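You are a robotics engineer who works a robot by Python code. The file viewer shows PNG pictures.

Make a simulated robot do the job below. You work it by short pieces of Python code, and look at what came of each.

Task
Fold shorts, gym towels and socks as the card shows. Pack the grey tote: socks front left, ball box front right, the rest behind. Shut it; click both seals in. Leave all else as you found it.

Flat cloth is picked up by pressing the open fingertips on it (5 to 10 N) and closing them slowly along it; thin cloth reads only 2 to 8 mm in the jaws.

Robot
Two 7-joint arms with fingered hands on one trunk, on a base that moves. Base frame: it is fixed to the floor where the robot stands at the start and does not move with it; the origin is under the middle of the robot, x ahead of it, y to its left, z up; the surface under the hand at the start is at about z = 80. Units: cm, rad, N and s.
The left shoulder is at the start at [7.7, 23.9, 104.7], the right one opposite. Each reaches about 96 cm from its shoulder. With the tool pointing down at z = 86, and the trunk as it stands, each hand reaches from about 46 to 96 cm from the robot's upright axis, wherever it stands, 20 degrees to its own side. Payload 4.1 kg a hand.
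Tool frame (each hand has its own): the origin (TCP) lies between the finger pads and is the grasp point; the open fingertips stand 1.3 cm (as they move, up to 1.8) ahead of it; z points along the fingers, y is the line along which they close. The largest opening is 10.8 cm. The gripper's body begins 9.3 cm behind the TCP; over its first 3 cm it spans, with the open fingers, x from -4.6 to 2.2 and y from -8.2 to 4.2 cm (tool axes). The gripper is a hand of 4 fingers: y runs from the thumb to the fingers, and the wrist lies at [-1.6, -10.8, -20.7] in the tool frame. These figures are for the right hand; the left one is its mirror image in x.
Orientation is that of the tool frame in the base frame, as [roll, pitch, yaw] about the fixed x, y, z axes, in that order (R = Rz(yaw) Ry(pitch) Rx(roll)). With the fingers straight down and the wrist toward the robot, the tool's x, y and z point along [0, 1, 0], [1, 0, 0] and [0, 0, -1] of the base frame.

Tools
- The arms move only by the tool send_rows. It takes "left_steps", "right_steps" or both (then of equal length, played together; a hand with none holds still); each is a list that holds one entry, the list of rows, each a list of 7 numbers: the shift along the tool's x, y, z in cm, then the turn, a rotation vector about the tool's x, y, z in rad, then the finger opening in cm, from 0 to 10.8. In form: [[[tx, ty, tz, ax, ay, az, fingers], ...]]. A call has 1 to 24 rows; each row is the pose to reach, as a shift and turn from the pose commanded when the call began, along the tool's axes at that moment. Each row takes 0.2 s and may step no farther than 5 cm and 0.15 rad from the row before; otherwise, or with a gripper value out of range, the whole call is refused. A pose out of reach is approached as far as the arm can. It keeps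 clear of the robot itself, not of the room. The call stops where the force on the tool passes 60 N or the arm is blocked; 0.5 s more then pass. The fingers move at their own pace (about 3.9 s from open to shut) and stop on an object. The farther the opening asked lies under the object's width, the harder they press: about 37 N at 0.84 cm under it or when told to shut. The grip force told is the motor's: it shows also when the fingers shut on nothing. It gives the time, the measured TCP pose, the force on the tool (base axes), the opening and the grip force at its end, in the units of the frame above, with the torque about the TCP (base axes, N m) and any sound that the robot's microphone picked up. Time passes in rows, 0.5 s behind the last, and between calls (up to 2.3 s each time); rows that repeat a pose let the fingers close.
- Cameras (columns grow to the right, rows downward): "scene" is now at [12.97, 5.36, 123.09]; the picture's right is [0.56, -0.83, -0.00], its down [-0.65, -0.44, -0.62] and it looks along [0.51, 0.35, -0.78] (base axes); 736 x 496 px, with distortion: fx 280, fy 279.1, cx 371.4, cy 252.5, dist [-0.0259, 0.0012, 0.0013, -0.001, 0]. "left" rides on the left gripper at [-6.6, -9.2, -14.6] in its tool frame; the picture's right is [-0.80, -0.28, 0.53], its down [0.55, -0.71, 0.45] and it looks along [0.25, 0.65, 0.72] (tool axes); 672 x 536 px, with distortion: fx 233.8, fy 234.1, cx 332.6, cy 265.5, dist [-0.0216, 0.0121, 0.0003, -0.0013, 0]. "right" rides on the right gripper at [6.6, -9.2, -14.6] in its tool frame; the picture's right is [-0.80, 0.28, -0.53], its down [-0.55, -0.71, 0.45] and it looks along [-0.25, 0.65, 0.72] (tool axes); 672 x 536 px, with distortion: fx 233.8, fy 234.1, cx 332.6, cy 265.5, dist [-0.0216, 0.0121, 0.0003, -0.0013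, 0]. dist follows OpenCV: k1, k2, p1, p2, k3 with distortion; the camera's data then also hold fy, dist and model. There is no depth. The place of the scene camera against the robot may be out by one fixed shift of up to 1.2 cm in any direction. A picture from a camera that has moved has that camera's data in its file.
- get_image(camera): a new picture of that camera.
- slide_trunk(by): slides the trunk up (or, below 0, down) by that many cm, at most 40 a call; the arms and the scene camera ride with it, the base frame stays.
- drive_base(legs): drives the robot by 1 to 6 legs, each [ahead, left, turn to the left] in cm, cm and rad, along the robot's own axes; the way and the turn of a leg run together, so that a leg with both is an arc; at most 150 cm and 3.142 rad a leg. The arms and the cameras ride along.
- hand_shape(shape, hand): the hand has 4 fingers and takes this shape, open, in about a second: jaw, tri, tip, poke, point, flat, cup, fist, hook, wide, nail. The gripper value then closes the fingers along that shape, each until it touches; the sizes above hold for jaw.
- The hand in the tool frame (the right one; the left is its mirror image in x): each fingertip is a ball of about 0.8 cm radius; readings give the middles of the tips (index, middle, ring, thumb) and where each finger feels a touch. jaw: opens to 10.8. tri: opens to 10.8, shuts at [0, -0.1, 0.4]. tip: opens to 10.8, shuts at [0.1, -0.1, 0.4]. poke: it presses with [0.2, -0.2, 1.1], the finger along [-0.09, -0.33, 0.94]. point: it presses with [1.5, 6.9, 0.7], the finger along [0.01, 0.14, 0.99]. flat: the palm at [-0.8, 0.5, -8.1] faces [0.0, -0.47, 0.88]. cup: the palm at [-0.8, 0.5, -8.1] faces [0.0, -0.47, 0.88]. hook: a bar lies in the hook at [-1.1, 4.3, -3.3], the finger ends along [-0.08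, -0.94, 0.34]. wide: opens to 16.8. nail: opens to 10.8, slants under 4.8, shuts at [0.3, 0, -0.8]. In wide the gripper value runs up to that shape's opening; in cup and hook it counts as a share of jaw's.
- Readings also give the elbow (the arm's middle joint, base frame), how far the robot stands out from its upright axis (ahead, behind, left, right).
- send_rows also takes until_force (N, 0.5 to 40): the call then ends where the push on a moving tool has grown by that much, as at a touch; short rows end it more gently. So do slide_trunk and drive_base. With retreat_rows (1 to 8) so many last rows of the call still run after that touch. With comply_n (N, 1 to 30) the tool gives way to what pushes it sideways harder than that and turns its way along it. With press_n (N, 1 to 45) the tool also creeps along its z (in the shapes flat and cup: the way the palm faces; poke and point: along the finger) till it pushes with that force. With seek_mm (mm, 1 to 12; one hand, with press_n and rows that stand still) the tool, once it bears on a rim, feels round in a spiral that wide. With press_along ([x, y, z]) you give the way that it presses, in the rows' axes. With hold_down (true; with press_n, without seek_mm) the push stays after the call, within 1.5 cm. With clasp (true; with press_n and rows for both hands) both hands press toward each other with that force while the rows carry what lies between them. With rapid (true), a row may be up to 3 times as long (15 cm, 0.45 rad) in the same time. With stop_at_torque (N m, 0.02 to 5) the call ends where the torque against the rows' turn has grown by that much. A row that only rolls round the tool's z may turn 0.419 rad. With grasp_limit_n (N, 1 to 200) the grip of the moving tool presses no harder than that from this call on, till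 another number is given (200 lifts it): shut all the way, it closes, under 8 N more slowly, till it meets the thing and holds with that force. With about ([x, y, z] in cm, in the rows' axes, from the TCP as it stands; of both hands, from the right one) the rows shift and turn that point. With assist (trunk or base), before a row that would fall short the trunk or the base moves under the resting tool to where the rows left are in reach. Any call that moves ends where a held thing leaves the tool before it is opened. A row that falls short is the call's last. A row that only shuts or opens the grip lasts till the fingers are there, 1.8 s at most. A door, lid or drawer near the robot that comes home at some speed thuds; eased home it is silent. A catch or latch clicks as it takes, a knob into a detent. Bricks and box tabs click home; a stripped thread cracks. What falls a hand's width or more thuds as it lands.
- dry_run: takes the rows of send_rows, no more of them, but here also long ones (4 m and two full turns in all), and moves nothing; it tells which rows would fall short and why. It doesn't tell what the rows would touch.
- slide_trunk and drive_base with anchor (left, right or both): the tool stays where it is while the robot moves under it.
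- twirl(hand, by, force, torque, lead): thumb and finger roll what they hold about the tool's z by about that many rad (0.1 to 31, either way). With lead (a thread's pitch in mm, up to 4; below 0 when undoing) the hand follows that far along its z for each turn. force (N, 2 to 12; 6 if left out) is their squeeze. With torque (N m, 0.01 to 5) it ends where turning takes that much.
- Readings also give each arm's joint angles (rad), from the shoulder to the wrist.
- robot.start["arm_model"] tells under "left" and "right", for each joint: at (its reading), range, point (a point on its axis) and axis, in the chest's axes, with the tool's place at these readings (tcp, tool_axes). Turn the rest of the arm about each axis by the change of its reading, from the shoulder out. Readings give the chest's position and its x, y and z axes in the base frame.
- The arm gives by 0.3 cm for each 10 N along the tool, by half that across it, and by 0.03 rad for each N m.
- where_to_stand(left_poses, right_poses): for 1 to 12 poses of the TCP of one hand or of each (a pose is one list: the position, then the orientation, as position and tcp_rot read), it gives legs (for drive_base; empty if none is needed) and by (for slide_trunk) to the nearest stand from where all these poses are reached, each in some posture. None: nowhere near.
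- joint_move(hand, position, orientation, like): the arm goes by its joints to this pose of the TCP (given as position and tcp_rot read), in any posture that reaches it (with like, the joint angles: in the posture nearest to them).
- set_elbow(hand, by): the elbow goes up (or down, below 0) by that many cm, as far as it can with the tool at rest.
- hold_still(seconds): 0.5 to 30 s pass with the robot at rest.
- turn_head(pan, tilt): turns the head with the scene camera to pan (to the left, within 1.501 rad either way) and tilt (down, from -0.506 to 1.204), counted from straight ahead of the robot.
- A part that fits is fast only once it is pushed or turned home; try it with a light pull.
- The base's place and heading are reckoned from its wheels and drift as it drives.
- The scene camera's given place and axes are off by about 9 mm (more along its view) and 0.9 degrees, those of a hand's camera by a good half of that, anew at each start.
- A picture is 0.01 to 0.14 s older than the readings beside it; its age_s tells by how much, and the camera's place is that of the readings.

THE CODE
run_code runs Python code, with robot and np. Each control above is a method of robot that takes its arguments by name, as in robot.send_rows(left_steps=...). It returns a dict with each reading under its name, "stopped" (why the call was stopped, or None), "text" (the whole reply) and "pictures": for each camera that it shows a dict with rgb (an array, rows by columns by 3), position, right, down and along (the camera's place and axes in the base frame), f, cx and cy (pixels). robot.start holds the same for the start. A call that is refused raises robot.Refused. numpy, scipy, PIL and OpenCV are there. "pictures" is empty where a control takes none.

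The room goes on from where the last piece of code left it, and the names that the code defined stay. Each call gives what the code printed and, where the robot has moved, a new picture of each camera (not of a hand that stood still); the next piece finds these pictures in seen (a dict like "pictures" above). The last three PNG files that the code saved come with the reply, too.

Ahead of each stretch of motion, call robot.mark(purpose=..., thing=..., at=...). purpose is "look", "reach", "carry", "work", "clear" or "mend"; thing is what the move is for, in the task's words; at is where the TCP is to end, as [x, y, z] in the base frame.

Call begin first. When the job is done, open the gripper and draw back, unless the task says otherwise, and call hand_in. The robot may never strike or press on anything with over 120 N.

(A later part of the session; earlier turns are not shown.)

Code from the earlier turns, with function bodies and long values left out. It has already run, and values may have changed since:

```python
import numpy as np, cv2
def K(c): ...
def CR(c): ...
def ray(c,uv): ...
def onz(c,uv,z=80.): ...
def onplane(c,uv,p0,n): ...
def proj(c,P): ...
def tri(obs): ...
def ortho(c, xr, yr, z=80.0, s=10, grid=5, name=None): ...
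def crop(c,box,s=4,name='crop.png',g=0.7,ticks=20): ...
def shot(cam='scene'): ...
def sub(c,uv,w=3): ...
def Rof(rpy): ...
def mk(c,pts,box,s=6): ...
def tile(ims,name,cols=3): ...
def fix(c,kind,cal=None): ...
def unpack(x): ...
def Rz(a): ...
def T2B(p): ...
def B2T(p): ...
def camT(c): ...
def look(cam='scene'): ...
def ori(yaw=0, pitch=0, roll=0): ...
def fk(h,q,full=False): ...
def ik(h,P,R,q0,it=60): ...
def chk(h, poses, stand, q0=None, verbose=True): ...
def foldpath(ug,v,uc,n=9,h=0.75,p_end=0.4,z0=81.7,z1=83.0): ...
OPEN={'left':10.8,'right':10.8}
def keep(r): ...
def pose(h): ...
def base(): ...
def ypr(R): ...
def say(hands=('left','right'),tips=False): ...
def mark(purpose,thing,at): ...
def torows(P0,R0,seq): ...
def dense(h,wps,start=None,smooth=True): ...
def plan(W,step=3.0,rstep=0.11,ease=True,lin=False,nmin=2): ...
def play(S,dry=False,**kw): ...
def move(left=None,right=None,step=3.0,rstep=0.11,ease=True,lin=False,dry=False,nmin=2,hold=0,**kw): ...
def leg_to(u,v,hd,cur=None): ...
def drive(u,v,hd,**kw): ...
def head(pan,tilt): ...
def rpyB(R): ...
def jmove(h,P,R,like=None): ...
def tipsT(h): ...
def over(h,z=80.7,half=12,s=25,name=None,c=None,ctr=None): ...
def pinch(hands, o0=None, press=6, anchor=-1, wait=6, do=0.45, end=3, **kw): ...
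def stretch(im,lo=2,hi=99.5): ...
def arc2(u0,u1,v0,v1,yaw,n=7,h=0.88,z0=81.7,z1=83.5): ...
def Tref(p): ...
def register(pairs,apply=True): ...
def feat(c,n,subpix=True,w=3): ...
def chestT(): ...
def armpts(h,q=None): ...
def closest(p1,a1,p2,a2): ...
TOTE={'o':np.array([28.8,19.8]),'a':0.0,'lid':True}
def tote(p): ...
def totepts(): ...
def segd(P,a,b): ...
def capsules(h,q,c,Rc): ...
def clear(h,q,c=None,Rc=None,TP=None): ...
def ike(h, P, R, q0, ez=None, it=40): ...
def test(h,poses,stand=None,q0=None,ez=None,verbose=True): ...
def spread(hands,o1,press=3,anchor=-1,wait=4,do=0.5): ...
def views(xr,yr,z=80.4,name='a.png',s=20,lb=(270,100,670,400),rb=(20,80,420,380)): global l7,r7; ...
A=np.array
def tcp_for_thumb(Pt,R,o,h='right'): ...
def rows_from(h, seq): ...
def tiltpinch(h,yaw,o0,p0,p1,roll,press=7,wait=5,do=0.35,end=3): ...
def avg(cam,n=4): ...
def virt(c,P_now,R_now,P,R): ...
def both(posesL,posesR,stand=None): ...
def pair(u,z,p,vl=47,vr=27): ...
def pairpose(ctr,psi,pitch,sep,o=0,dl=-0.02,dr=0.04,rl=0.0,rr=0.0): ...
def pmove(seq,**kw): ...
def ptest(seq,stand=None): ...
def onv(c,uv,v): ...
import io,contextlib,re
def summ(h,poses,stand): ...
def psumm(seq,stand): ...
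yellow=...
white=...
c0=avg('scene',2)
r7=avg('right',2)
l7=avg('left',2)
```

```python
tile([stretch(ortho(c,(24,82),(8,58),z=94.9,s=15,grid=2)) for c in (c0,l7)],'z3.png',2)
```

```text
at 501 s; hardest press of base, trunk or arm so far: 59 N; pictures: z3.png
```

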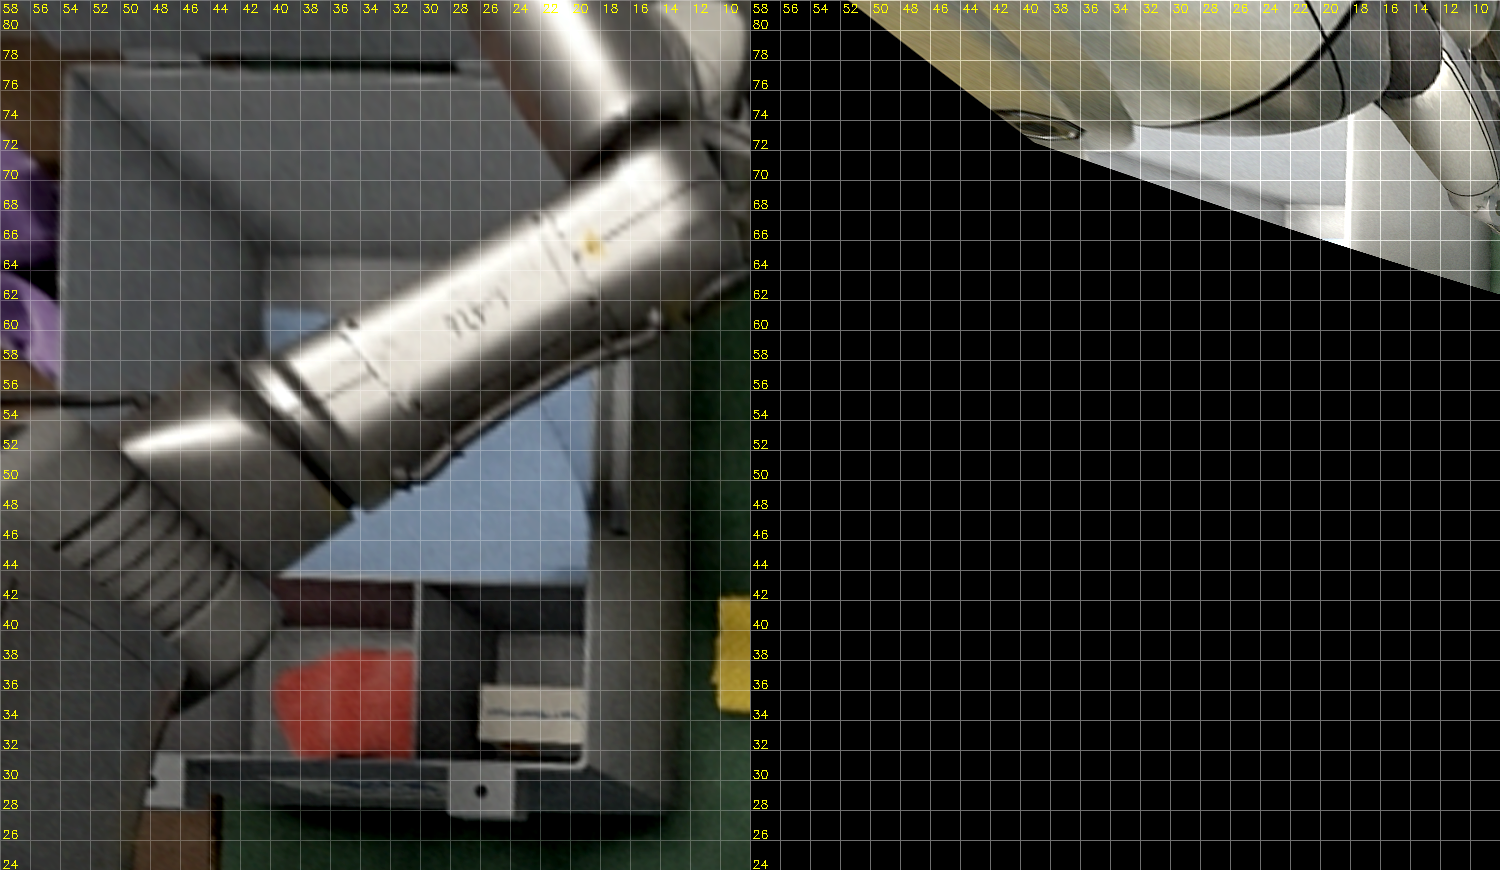

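```python
import inspect
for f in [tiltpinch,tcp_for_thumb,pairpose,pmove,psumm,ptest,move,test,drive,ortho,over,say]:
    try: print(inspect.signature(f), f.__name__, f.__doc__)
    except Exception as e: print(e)
say(('left','right'),True) if False else None
cs=avg('scene',4)
from PIL import Image
Image.fromarray(cs['rgb']).resize((1472,992)).save('s.png')
print(base(), pose('left'), pose('right'))
print(TOTE)
```

```text
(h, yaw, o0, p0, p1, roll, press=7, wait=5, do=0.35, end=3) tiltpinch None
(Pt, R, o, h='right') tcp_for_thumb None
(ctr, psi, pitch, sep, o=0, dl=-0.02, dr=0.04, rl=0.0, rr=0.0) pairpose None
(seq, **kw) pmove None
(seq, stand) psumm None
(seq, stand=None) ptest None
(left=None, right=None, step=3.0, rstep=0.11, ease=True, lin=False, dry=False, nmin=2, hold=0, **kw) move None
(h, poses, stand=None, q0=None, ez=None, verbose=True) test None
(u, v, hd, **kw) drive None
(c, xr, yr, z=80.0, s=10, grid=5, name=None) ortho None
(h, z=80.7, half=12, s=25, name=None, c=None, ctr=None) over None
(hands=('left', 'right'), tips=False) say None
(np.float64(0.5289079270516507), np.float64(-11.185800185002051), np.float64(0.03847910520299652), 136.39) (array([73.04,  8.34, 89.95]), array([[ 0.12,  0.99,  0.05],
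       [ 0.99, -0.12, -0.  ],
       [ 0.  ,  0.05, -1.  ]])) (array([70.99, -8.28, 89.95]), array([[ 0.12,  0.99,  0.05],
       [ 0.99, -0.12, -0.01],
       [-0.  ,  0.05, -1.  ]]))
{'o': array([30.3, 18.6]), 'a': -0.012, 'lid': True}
at 501 s; hardest press of base, trunk or arm so far: 59 N; pictures: s.png
```

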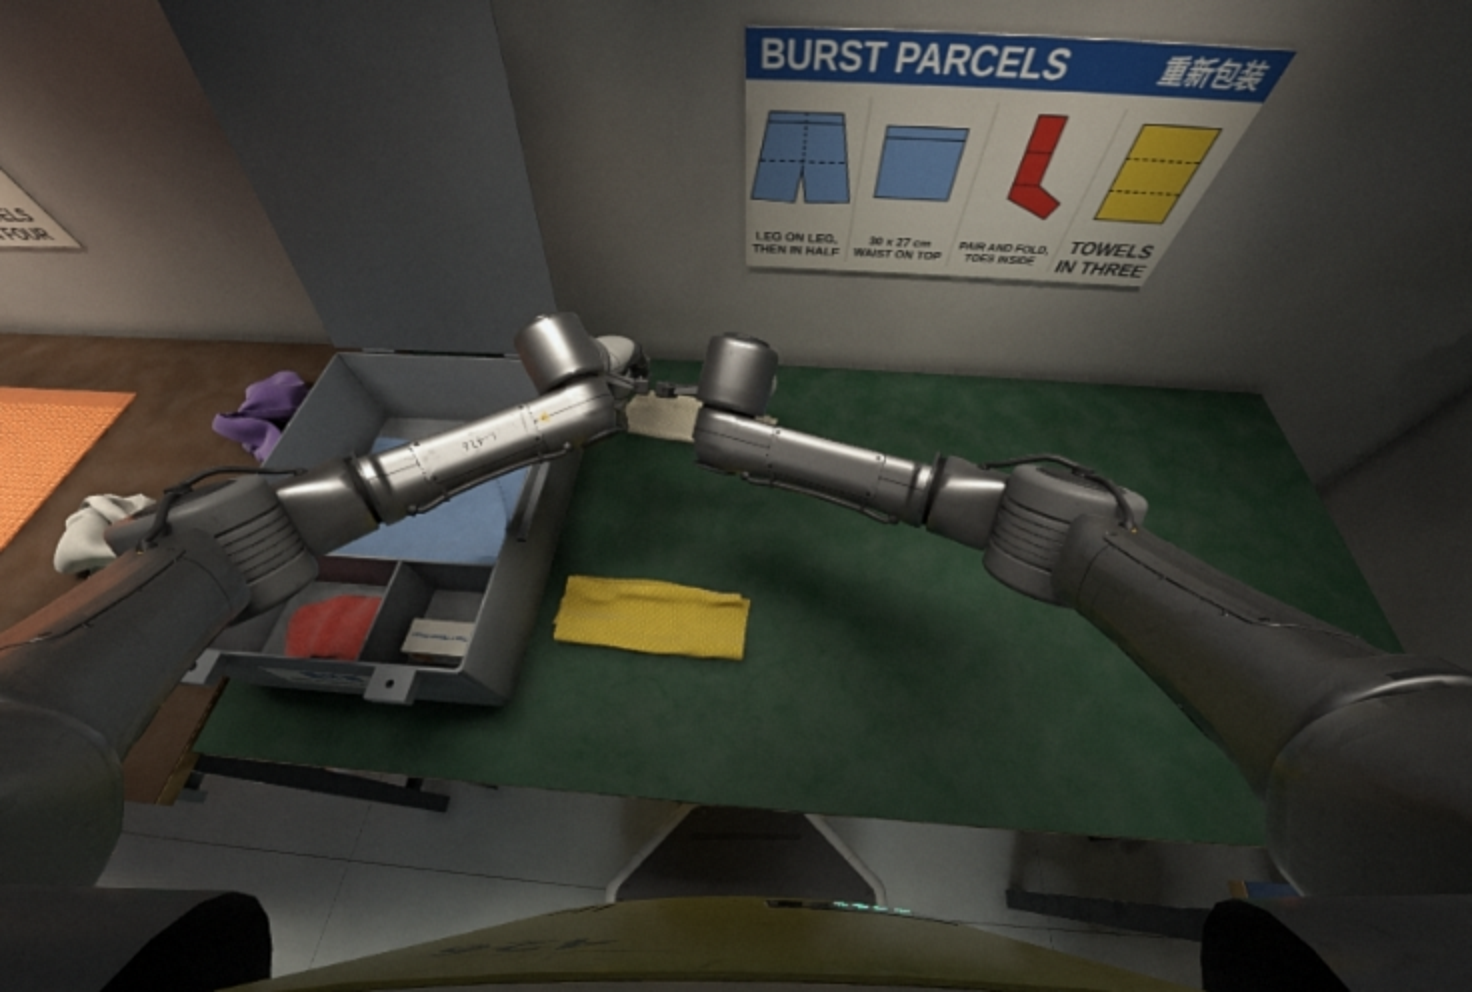

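```python
TOTE['o']=A([31.0,18.9]);TOTE['a']=-0.022
import dis
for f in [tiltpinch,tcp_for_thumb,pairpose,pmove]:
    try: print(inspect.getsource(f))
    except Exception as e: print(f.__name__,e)
cl=avg('left',4);cr=avg('right',4)
i1=ortho(cl,(64,92),(-18,18),z=80.7,s=25);i2=ortho(cr,(64,92),(-18,18),z=80.7,s=25)
tile([i1,i2],'o.png',2)
tile([Image.fromarray(cl['rgb']),Image.fromarray(cr['rgb'])],'h.png',2)
```

```text
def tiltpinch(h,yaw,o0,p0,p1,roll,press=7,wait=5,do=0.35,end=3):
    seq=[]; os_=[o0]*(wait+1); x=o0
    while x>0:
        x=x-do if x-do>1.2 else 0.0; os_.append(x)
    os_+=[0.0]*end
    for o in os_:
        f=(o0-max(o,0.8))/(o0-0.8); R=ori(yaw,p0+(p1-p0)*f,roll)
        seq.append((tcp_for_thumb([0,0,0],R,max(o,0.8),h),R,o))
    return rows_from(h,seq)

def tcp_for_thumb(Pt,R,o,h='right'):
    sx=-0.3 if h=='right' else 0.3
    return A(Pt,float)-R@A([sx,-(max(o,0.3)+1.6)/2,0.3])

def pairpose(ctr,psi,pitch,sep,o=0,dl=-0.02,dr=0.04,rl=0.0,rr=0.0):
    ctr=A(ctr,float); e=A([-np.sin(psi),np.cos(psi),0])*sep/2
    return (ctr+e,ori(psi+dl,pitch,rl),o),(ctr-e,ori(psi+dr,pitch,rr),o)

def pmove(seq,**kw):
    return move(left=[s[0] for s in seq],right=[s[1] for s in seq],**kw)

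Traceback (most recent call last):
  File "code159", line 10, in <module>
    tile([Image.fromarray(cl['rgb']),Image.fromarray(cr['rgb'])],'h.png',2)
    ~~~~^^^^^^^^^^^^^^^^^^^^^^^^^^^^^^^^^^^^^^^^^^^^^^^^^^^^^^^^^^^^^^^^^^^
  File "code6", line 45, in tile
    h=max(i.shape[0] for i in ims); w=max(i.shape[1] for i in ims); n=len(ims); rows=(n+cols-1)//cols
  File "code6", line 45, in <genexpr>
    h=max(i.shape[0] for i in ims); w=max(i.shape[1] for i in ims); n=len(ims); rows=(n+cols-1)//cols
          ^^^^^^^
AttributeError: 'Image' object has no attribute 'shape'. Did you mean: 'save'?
at 501 s; hardest press of base, trunk or arm so far: 59 N; pictures: o.png
```

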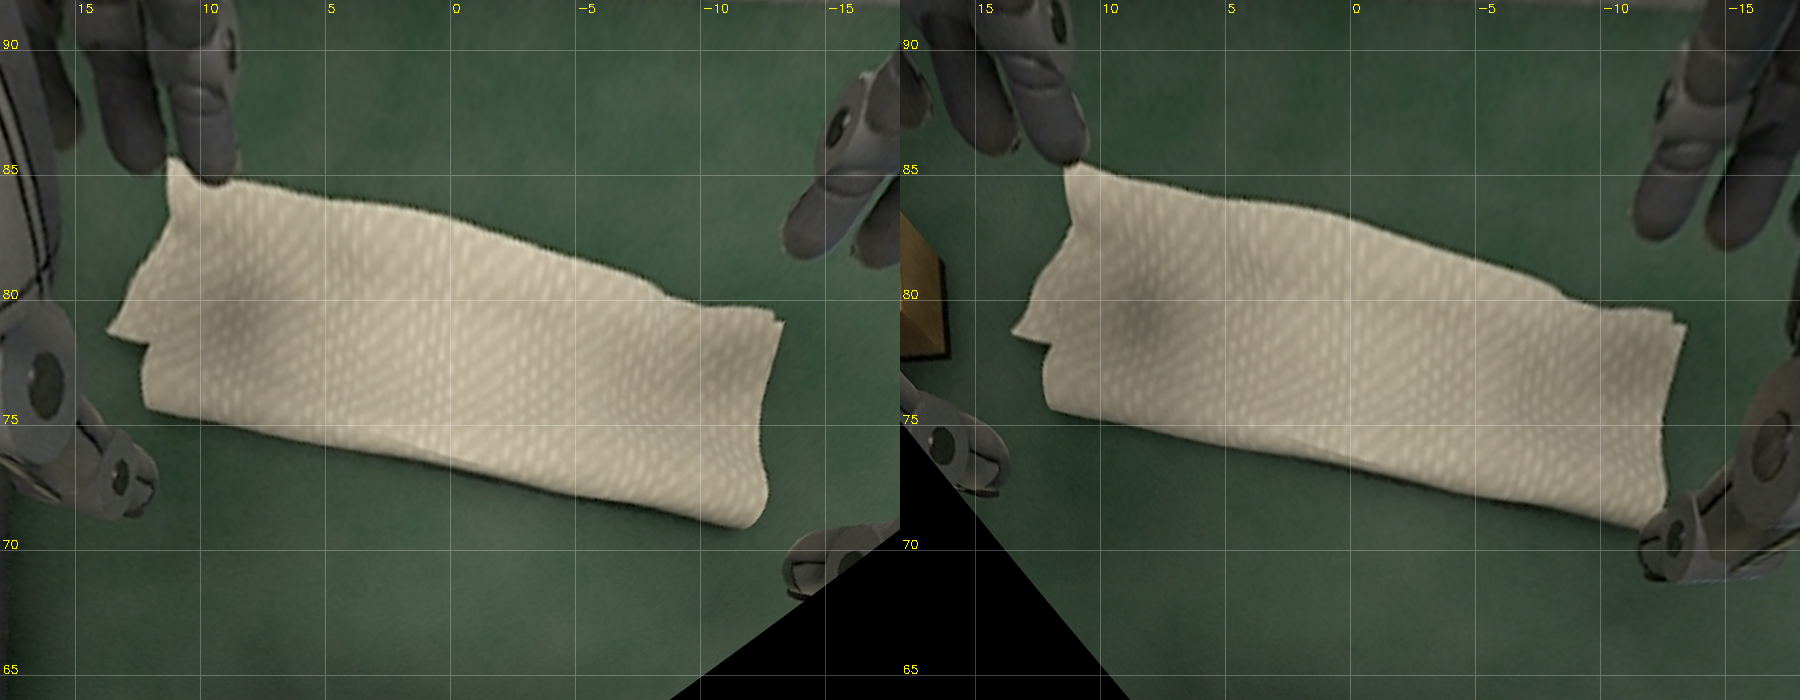

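```python
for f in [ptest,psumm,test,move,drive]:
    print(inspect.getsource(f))
yl,yr=-0.19,-0.16
o0=4.8
Rl=ori(yl,0.05,-0.05);Rr=ori(yr,0.05,0.06)
Pl=tcp_for_thumb([73.6,7.6,81.2],Rl,o0,'left');Pr=tcp_for_thumb([70.3,-9.2,81.2],Rr,o0,'right')
print(Pl,Pr)
Rl2=ori(yl,0.08,-0.05);Rr2=ori(yr,0.08,0.06)
Pl2=tcp_for_thumb([73.6,7.6,80.9],Rl2,0.8,'left');Pr2=tcp_for_thumb([70.3,-9.2,80.9],Rr2,0.8,'right')
test('left',[(Pl,Rl),(Pl2,Rl2)]);test('right',[(Pr,Rr),(Pr2,Rr2)])
```

```text
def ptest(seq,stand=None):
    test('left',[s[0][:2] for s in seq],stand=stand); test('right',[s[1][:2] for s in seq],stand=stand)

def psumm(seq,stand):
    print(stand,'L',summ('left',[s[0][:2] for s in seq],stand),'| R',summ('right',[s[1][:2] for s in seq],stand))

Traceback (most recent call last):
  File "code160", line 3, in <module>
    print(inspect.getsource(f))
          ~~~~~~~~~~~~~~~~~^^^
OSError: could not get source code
at 501 s; hardest press of base, trunk or arm so far: 59 N; pictures: none, as the robot has not moved
```

```python
yl,yr=-0.19,-0.16
o0=4.8
Rl=ori(yl,0.05,-0.05);Rr=ori(yr,0.05,0.06)
Pl=tcp_for_thumb([73.6,7.6,81.2],Rl,o0,'left');Pr=tcp_for_thumb([70.3,-9.2,81.2],Rr,o0,'right')
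print(Pl,Pr)
Rl2=ori(yl,0.08,-0.05);Rr2=ori(yr,0.08,0.06)
Pl2=tcp_for_thumb([73.6,7.6,80.9],Rl2,0.8,'left');Pr2=tcp_for_thumb([70.3,-9.2,80.9],Rr2,0.8,'right')
test('left',[(Pl,Rl),(Pl2,Rl2)]);test('right',[(Pr,Rr),(Pr2,Rr2)])
say()
```

```text
[76.67  6.72 81.67] [73.48 -9.43 81.68]
left [76.67  6.72 81.67] err 0.0 margin 0.86 j1 elbow [ 36.  24. 113.] clear neck 4.1 fore 4.6
left [74.7   7.1  81.31] err 0.0 margin 0.89 j1 elbow [ 34.  26. 112.] clear fore 3.0 fore 3.0
right [73.48 -9.43 81.68] err 0.0 margin 0.56 j1 elbow [ 38. -33. 111.] clear palm 5.4 fore 12.9
right [71.5  -9.11 81.31] err 0.0 margin 0.58 j1 elbow [ 37. -34. 109.] clear palm 5.1 fore 12.0
t 501.0 stopped None base [  0.53 -11.19   0.04 136.39]
  left [73.04  8.34 89.95] ypr [-0.12  0.05  0.  ] open 6.6 grip 0.0 F [-0.1 -2.2  0.1] q [ 0.74  0.63 -1.05  1.48  0.39 -0.93  0.99] elb [ 33.  31. 115.]
  right [70.99 -8.28 89.95] ypr [-0.12  0.05 -0.  ] open 6.58 grip 0.0 F [0.3 0.5 0.3] q [ 0.84  0.25 -1.16  1.32  0.17 -1.31  1.44] elb [ 39. -36. 112.]
  >> left joints allow a turn about the tool's z of: [0.698, -0.349]
  >> right joints allow a turn about the tool's z of: [0.524, -1.222]
  >> hardest press of base, trunk or arm so far: 59 N
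  >> stops so far: 2
at 501 s; hardest press of base, trunk or arm so far: 59 N; pictures: none, as the robot has not moved
```

```python
mark('reach','white gym towel',(Pl+Pr)/2)
up=A([0,0,1.0])
res=move(left=[(Pl+up*3.0,Rl,o0),(Pl+up*0.3,Rl,o0)],right=[(Pr+up*3.0,Rr,o0),(Pr+up*0.3,Rr,o0)],step=2.0)
say(tips=True)
```

```text
t 502.9 stopped None base [  0.53 -11.19   0.04 136.29]
  left [76.66  6.63 82.  ] ypr [-0.19  0.05 -0.05] open 4.86 grip 0.1 F [-0.3 -2.6  0.2] q [ 0.78  0.47 -1.12  1.07  0.5  -0.61  0.84] elb [ 36.  25. 113.]
    tips [[-0.81, 3.19, 0.44], [0.98, 3.19, 0.42], [2.77, 3.15, -0.02], [0.25, -3.16, 0.29]]
  right [73.56 -9.46 81.96] ypr [-0.17  0.05  0.06] open 4.78 grip 0.0 F [-0.   1.7  1.1] q [ 0.81  0.18 -1.19  1.01  0.12 -1.02  1.53] elb [ 38. -34. 111.]
    tips [[0.88, 3.18, 0.38], [-0.94, 3.22, 0.41], [-2.78, 3.24, 0.04], [-0.26, -3.15, 0.23]]
  >> left joints allow a turn about the tool's z of: [0.349, -0.349]
  >> right joints allow a turn about the tool's z of: [0.698, -1.047]
  >> hardest press of base, trunk or arm so far: 59 N
  >> stops so far: 2
at 503 s; hardest press of base, trunk or arm so far: 59 N; pictures: scene, right, left
```

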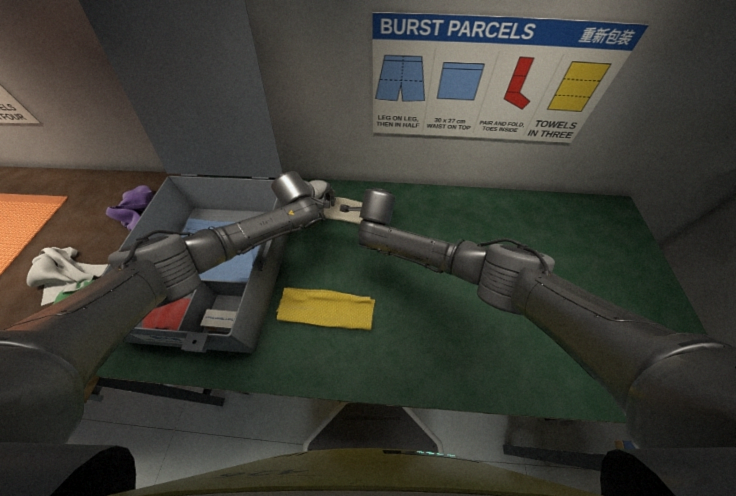

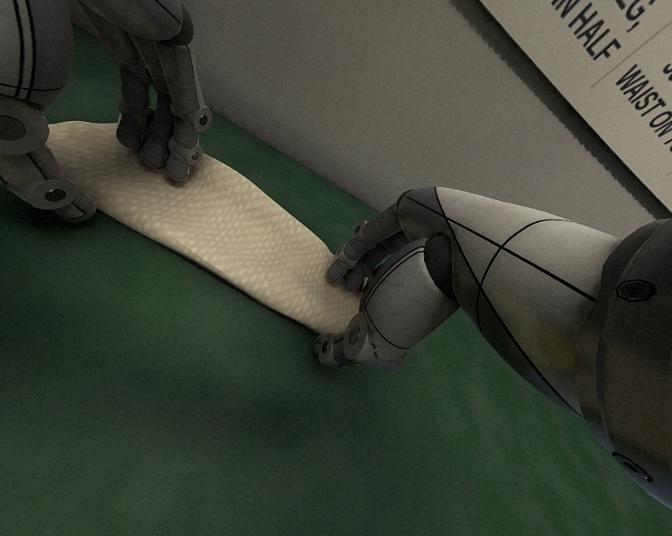

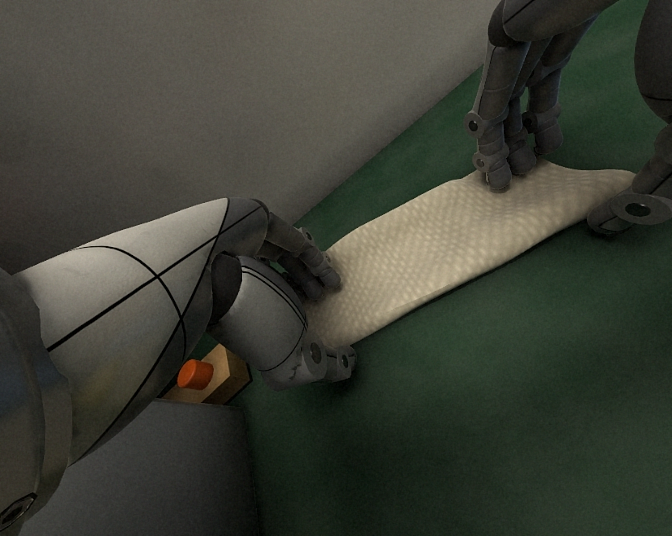

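```python
mark('work','white gym towel',(Pl2+Pr2)/2)
rl_=tiltpinch('left',yl,o0,0.05,0.08,-0.05,wait=5,do=0.35,end=3)
rr_=tiltpinch('right',yr,o0,0.05,0.08,0.06,wait=5,do=0.35,end=3)
print(len(rl_),rl_[0],rl_[-1])
res=robot.send_rows(left_steps=[rl_],right_steps=[rr_],press_n=7);keep(res)
OPEN['left']=0;OPEN['right']=0
say(tips=True)
```

```text
19 [0.0, 0.0, 0.0, 0.0, 0.0, 0.0, 4.8] [-0.0017919047745897335, -2.009977108647187, -0.03580822543352093, -0.029962507811848994, -7.200860132076598e-19, 0.001499375078120354, 0.0]
t 507.2 stopped None base [  0.53 -11.19   0.04 136.3 ]
  left [74.75  6.7  81.22] ypr [-0.19  0.09 -0.05] open 0.81 grip 36.9 F [-1.6 -4.9  9.2] q [ 0.71  0.48 -1.08  1.13  0.38 -0.59  0.89] elb [ 33.  26. 111.]
    tips [[-0.92, 1.4, 0.43], [1.02, 1.09, 0.18], [2.83, 0.75, 0.01], [-0.29, 0.01, -0.09]]
  right [71.6  -8.98 81.29] ypr [-0.16  0.09  0.06] open 1.01 grip 37.2 F [1.3 2.1 8.5] q [ 0.76  0.18 -1.2   1.05  0.03 -1.04  1.58] elb [ 37. -34. 109.]
    tips [[1.09, 1.35, 0.35], [-1.14, 1.45, 0.28], [-2.79, 0.87, 0.01], [0.29, 0.01, -0.18]]
  >> left_mean force: [0.44, -3.95, 8.03]
  >> right_mean force: [0.84, 2.21, 7.76]
  >> left joints allow a turn about the tool's z of: [0.349, -0.349]
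  >> right joints allow a turn about the tool's z of: [0.698, -1.571]
  >> hardest press of base, trunk or arm so far: 59 N
  >> stops so far: 2
at 507 s; hardest press of base, trunk or arm so far: 59 N; pictures: scene, right, left
```

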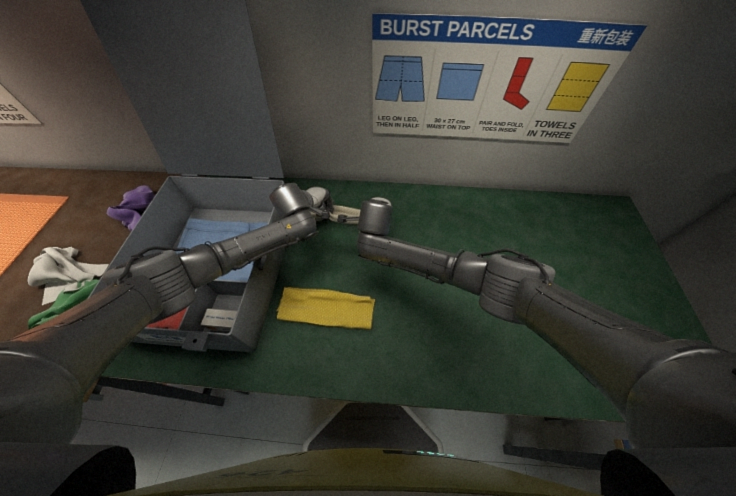

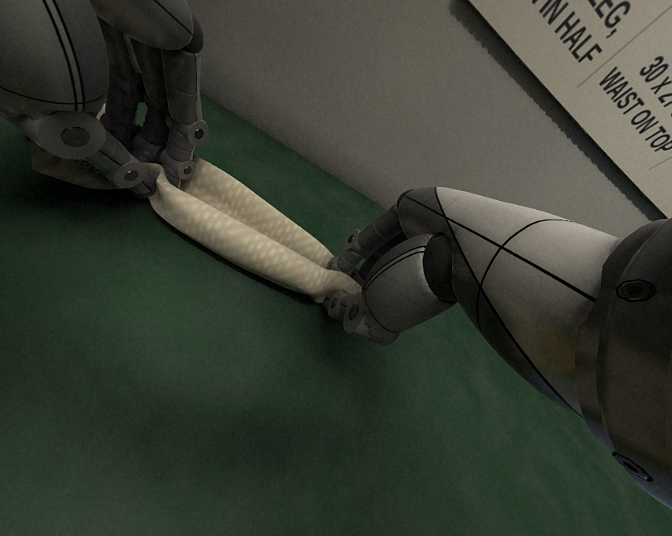

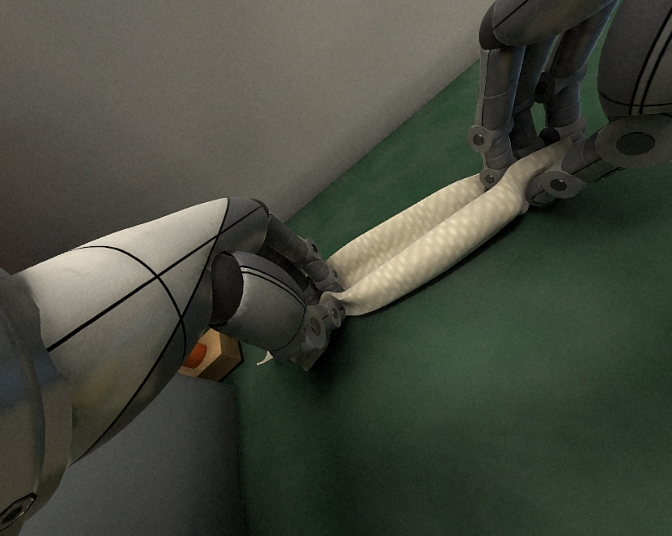

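```python
PL,RL=pose('left');PR,RR=pose('right')
ctr=(PL+PR)/2;d=PL-PR;sep=np.hypot(d[0],d[1]);psi=np.arctan2(-d[0],d[1]);print(ctr,sep,psi)
dlw=yl-psi;drw=yr-psi;print(dlw,drw)
sepw=sep+0.2
seq=[pairpose(ctr+[0.3,0,3],psi,0.08,sep,0,dlw,drw,-0.04,0.05),
     pairpose(ctr+[0.5,0,10],psi+0.02,0.08,sepw,0,dlw,drw,-0.02,0.03),
     pairpose([70.5,-4,100],-0.07,0.08,sepw,0,dlw,drw),
     pairpose([68.0,-8.5,106],0.02,0.08,sepw,0,dlw,drw)]
ptest(seq)
for stand in [(-6,36,0,136.3),(-3,36,0,136.3),(-9,36,0,136.3)]:
    s2=[pairpose([62,36,106],-0.02,0.08,sepw,0,dlw,drw),pairpose([68.5,36,92],-0.02,0.05,sepw,0,dlw,drw),pairpose([68,36,89],-0.02,0.05,sepw,0,dlw,drw),pairpose([62,36,85.5],-0.02,0.2,sepw,0,dlw,drw)]
    psumm(s2,stand)
```

```text
[73.18 -1.14 81.25] 15.994039514769245 -0.19842376176810753
0.008423761768107524 0.03842376176810752
left [75.05  6.7  84.25] err 0.0 margin 0.92 j1 elbow [ 34.  27. 113.] clear neck 4.7 fore 5.2
left [75.12  6.83 91.25] err 0.0 margin 1.00 j1 elbow [ 35.  29. 115.] clear palm 6.2 fore 10.4
left [ 71.07   4.08 100.  ] err 0.0 margin 0.79 j3 elbow [ 35.  31. 117.] clear palm 10.7 fore 16.1
left [ 67.84  -0.4  106.  ] err 0.0 margin 0.52 j5 elbow [ 37.  29. 118.] clear elbow 16.5 fore 18.3
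right [71.9  -8.98 84.25] err 0.0 margin 0.60 j1 elbow [ 38. -35. 110.] clear palm 8.0 fore 15.0
right [72.24 -9.11 91.25] err 0.0 margin 0.66 j1 elbow [ 39. -37. 112.] clear palm 15.1 fore 22.1
right [ 69.93 -12.08 100.  ] err 0.0 margin 0.55 j5 elbow [ 40. -42. 115.] clear palm 18.7 fore 28.2
right [ 68.16 -16.6  106.  ] err 0.0 margin 0.50 j5 elbow [ 40. -48. 117.] clear palm 20.4 fore 30.8
(-6, 36, 0, 136.3) L 0.0/0.51/13.6 0.0/0.81/5.3 0.0/0.79/4.5 0.0/0.82/1.6 | R 0.0/0.52/13.5 0.0/0.83/5.2 0.0/0.81/4.9 0.0/0.85/1.4
(-3, 36, 0, 136.3) L 0.0/0.45/13.6 0.0/0.84/5.3 0.0/0.82/4.5 0.0/0.85/1.2 | R 0.0/0.46/13.5 0.0/0.85/5.2 0.0/0.84/4.9 0.0/0.87/1.1
(-9, 36, 0, 136.3) L 0.0/0.57/13.6 0.0/0.77/5.3 0.0/0.75/4.5 0.0/0.79/2.0 | R 0.0/0.59/13.5 0.0/0.79/5.2 0.0/0.77/4.9 0.0/0.82/1.7
at 507 s; hardest press of base, trunk or arm so far: 59 N; pictures: none, as the robot has not moved
```

```python
mark('carry','white gym towel',[68,-8.5,106])
res=pmove(seq,step=2.5)
say()
```

```text
t 510.6 stopped None base [  0.53 -11.19   0.04 136.28]
  left [ 68.    -0.39 105.56] ypr [0.03 0.07 0.  ] open 0.31 grip 37.1 F [ 0.3 -3.7 -1.1] q [ 0.86  0.59 -0.99  1.89  0.38 -1.5   1.23] elb [ 37.  29. 118.]
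  right [ 68.3  -16.77 105.67] ypr [0.05 0.08 0.01] open 0.44 grip 37.2 F [0.4 4.  0.6] q [ 0.85  0.58 -0.98  1.9   0.36 -1.51  1.22] elb [ 40. -48. 117.]
  >> left joints allow a turn about the tool's z of: [4.014, -0.349]
  >> right joints allow a turn about the tool's z of: [0.524, -4.014]
  >> hardest press of base, trunk or arm so far: 59 N
  >> stops so far: 2
at 511 s; hardest press of base, trunk or arm so far: 59 N; pictures: scene, right, left
```

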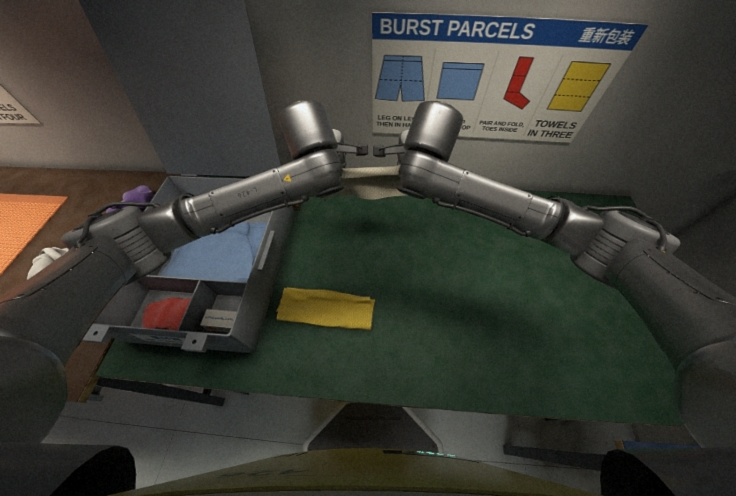

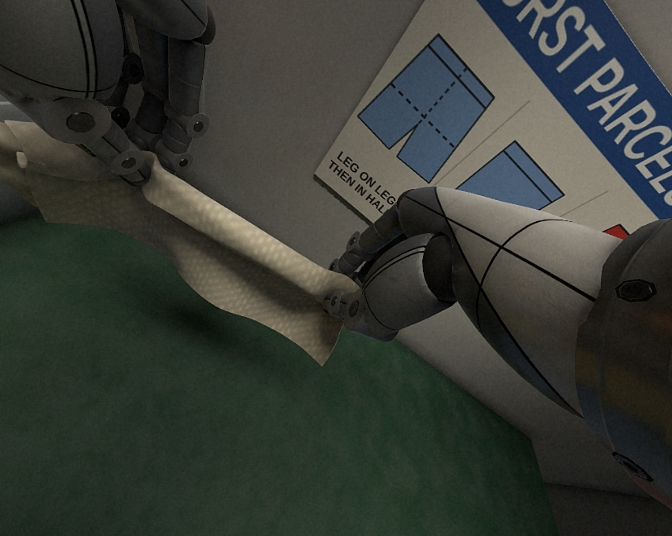

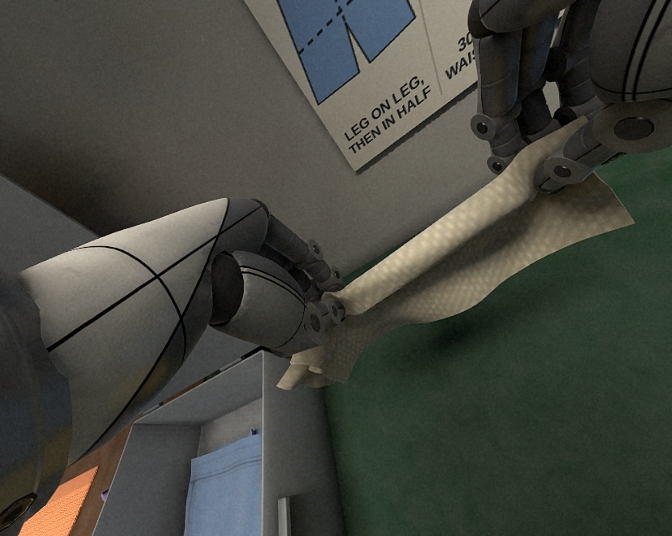

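```python
cl=avg('left',4);cr=avg('right',4)
import cv2
def vplane(c,u,vr,zr,s=30,grid=5):
    vs=np.arange(vr[1],vr[0],-1/s);zs=np.arange(zr[1],zr[0],-1/s)
    V,Z=np.meshgrid(vs,zs);P=np.stack([np.full(V.size,u),V.ravel(),Z.ravel()],1)
    uv=A(proj(c,P)).reshape(V.shape+(2,)).astype(np.float32)
    im=cv2.remap(np.ascontiguousarray(c['rgb']).astype(np.uint8),uv[...,0],uv[...,1],cv2.INTER_CUBIC)
    im=np.clip((im/255.)**0.7*300,0,255).astype(np.uint8)
    for v in range(int(np.ceil(vr[0]/grid))*grid,int(vr[1])+1,grid):
        x=int((vr[1]-v)*s);cv2.line(im,(x,0),(x,im.shape[0]),(150,150,150),1);cv2.putText(im,str(v),(x+2,12),0,0.45,(255,255,0),1)
    for z in range(int(np.ceil(zr[0]/grid))*grid,int(zr[1])+1,grid):
        y=int((zr[1]-z)*s);cv2.line(im,(0,y),(im.shape[1],y),(150,150,150),1);cv2.putText(im,str(z),(2,y-2),0,0.45,(255,255,0),1)
    return im
tile([vplane(cl,68.3,(-25,8),(94,110)),vplane(cr,68.3,(-25,8),(94,110))],'o.png',1)
tile([stretch(crop(cl,(250,120,660,420),s=3)),stretch(crop(cr,(0,100,410,400),s=3))],'h.png',1)
```

```text
at 511 s; hardest press of base, trunk or arm so far: 59 N; pictures: o.png, crop.png, h.png
```

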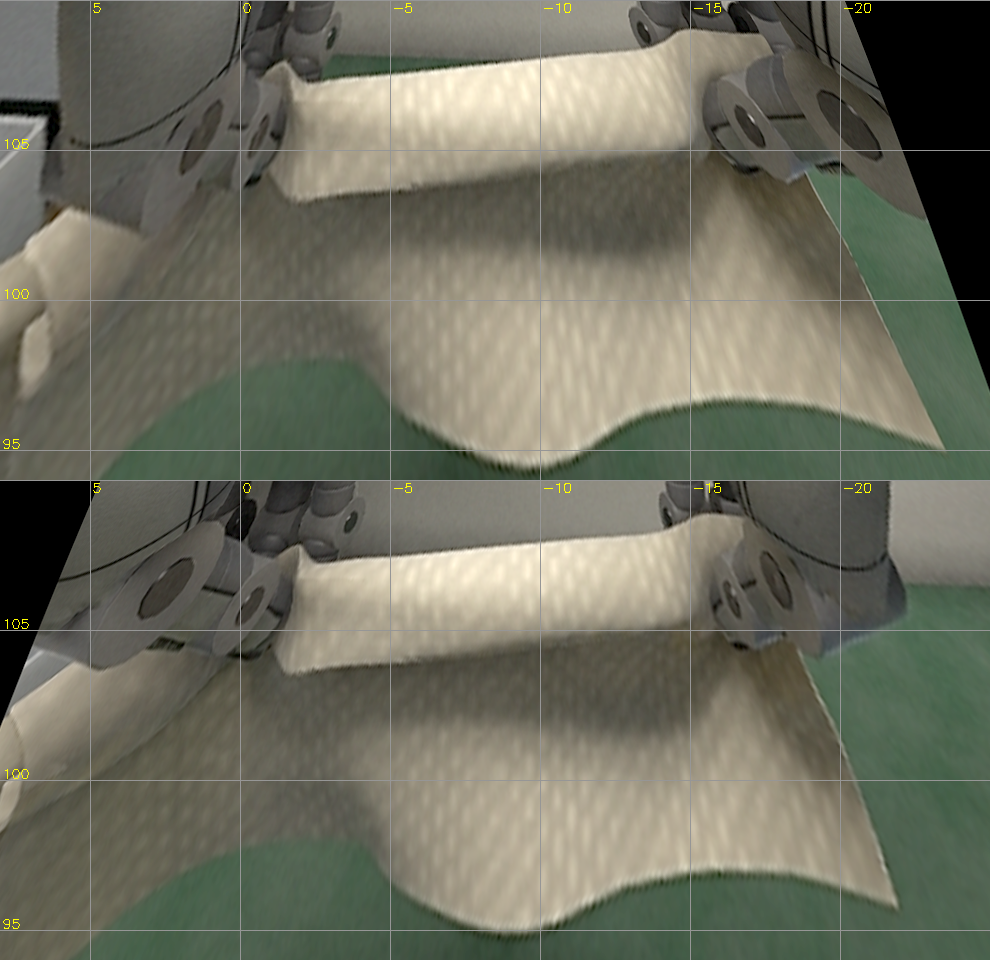

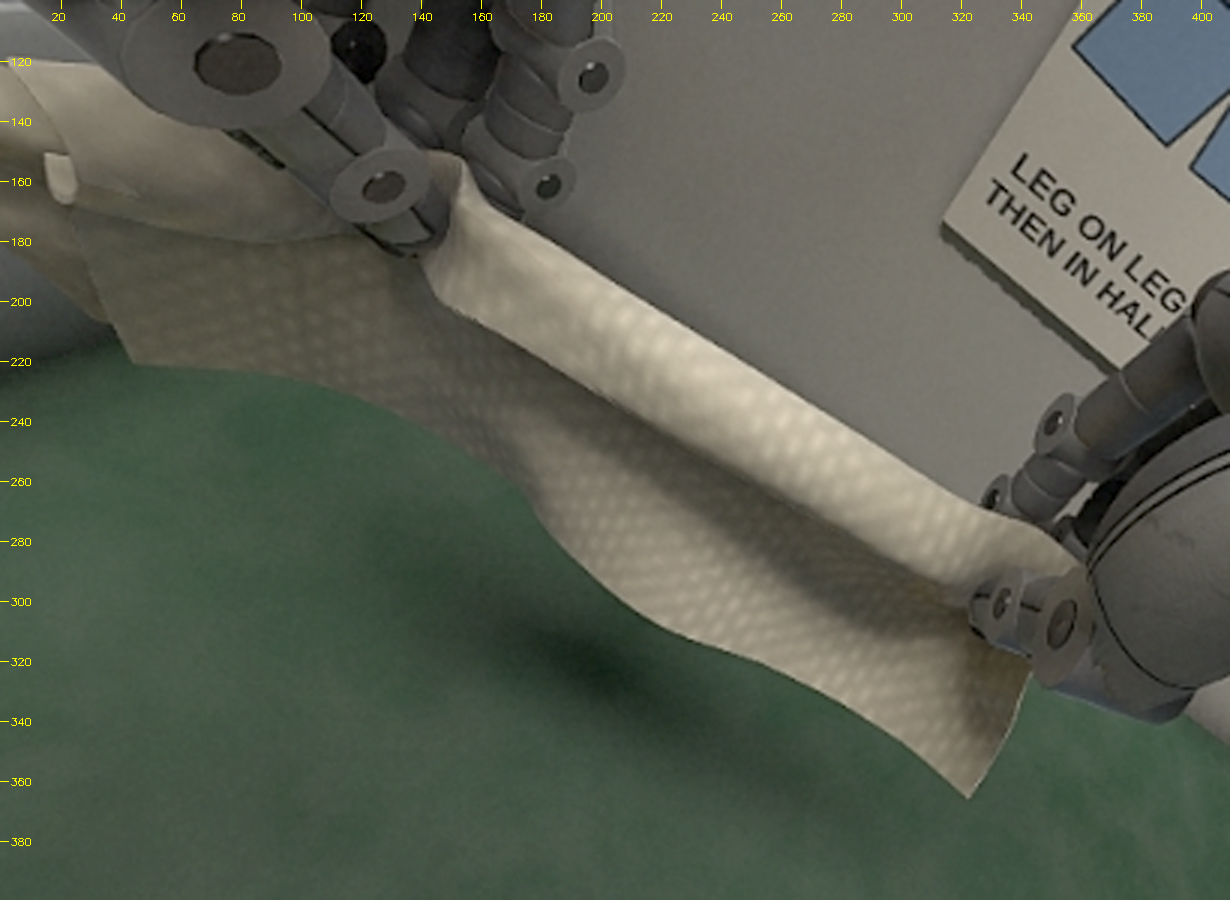

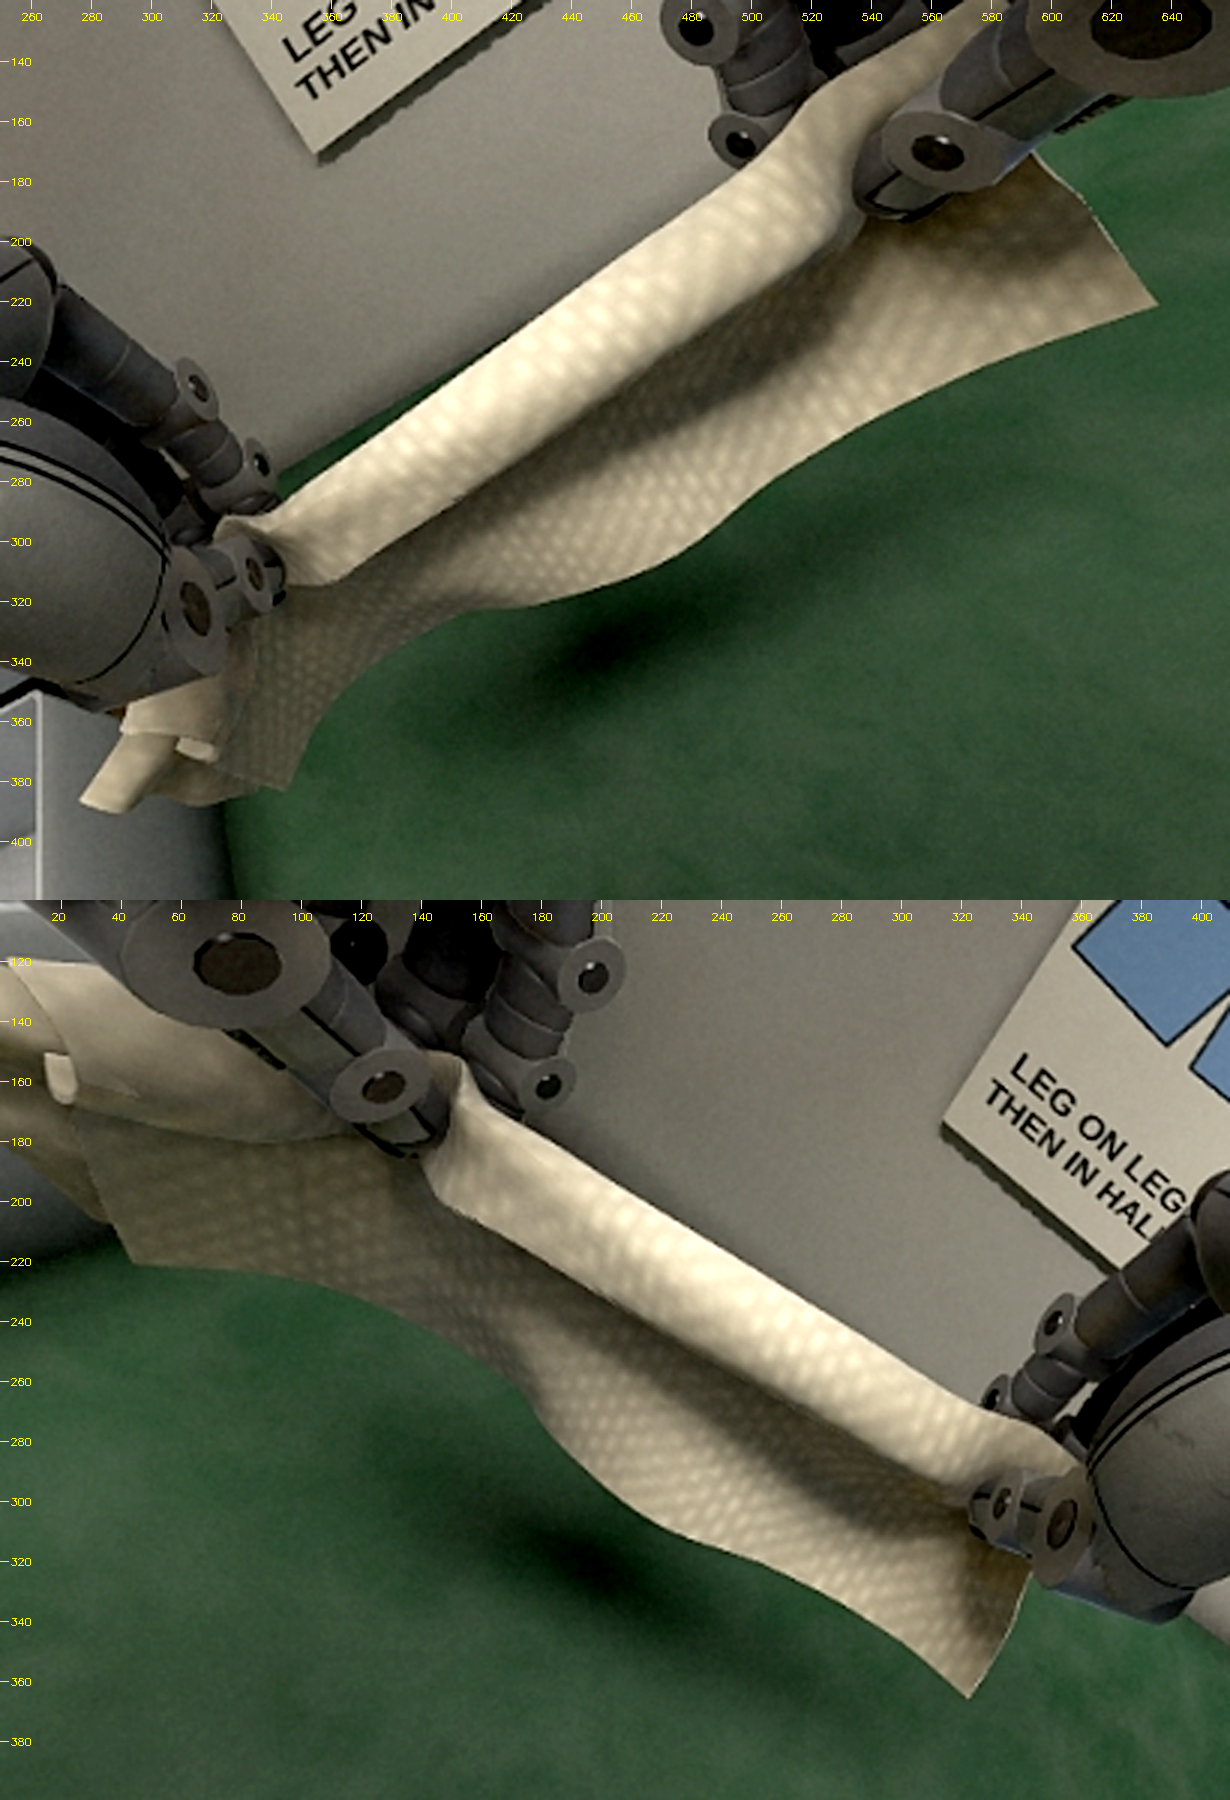

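```python
for nm,a,b in [('right bottom',(635,222),(322,365)),('left bottom',(346,383),(44,220)),('left small',(315,369),(20,158)),('fold left end',(291,364),(3,119))]:
    print(nm,tri([(cl,a),(cr,b)]))
cs=avg('scene',6)
tile([stretch(crop(cs,(310,140,450,220),s=10)),stretch(crop(cl,(260,320,380,400),s=10))],'h.png',1)
```

```text
right bottom (array([ 65.92, -19.5 , 100.89]), [0.042123335799493435, 0.042123335799498327])
left bottom (array([65.62,  3.54, 98.52]), [0.019474326927489852, 0.019474326927503303])
left small (array([ 65.09,   2.22, 105.16]), [0.013328659403828751, 0.013328659403822255])
fold left end (array([ 65.95,   3.67, 105.96]), [0.06168702145093346, 0.06168702145092469])
at 511 s; hardest press of base, trunk or arm so far: 59 N; pictures: crop.png, h.png
```

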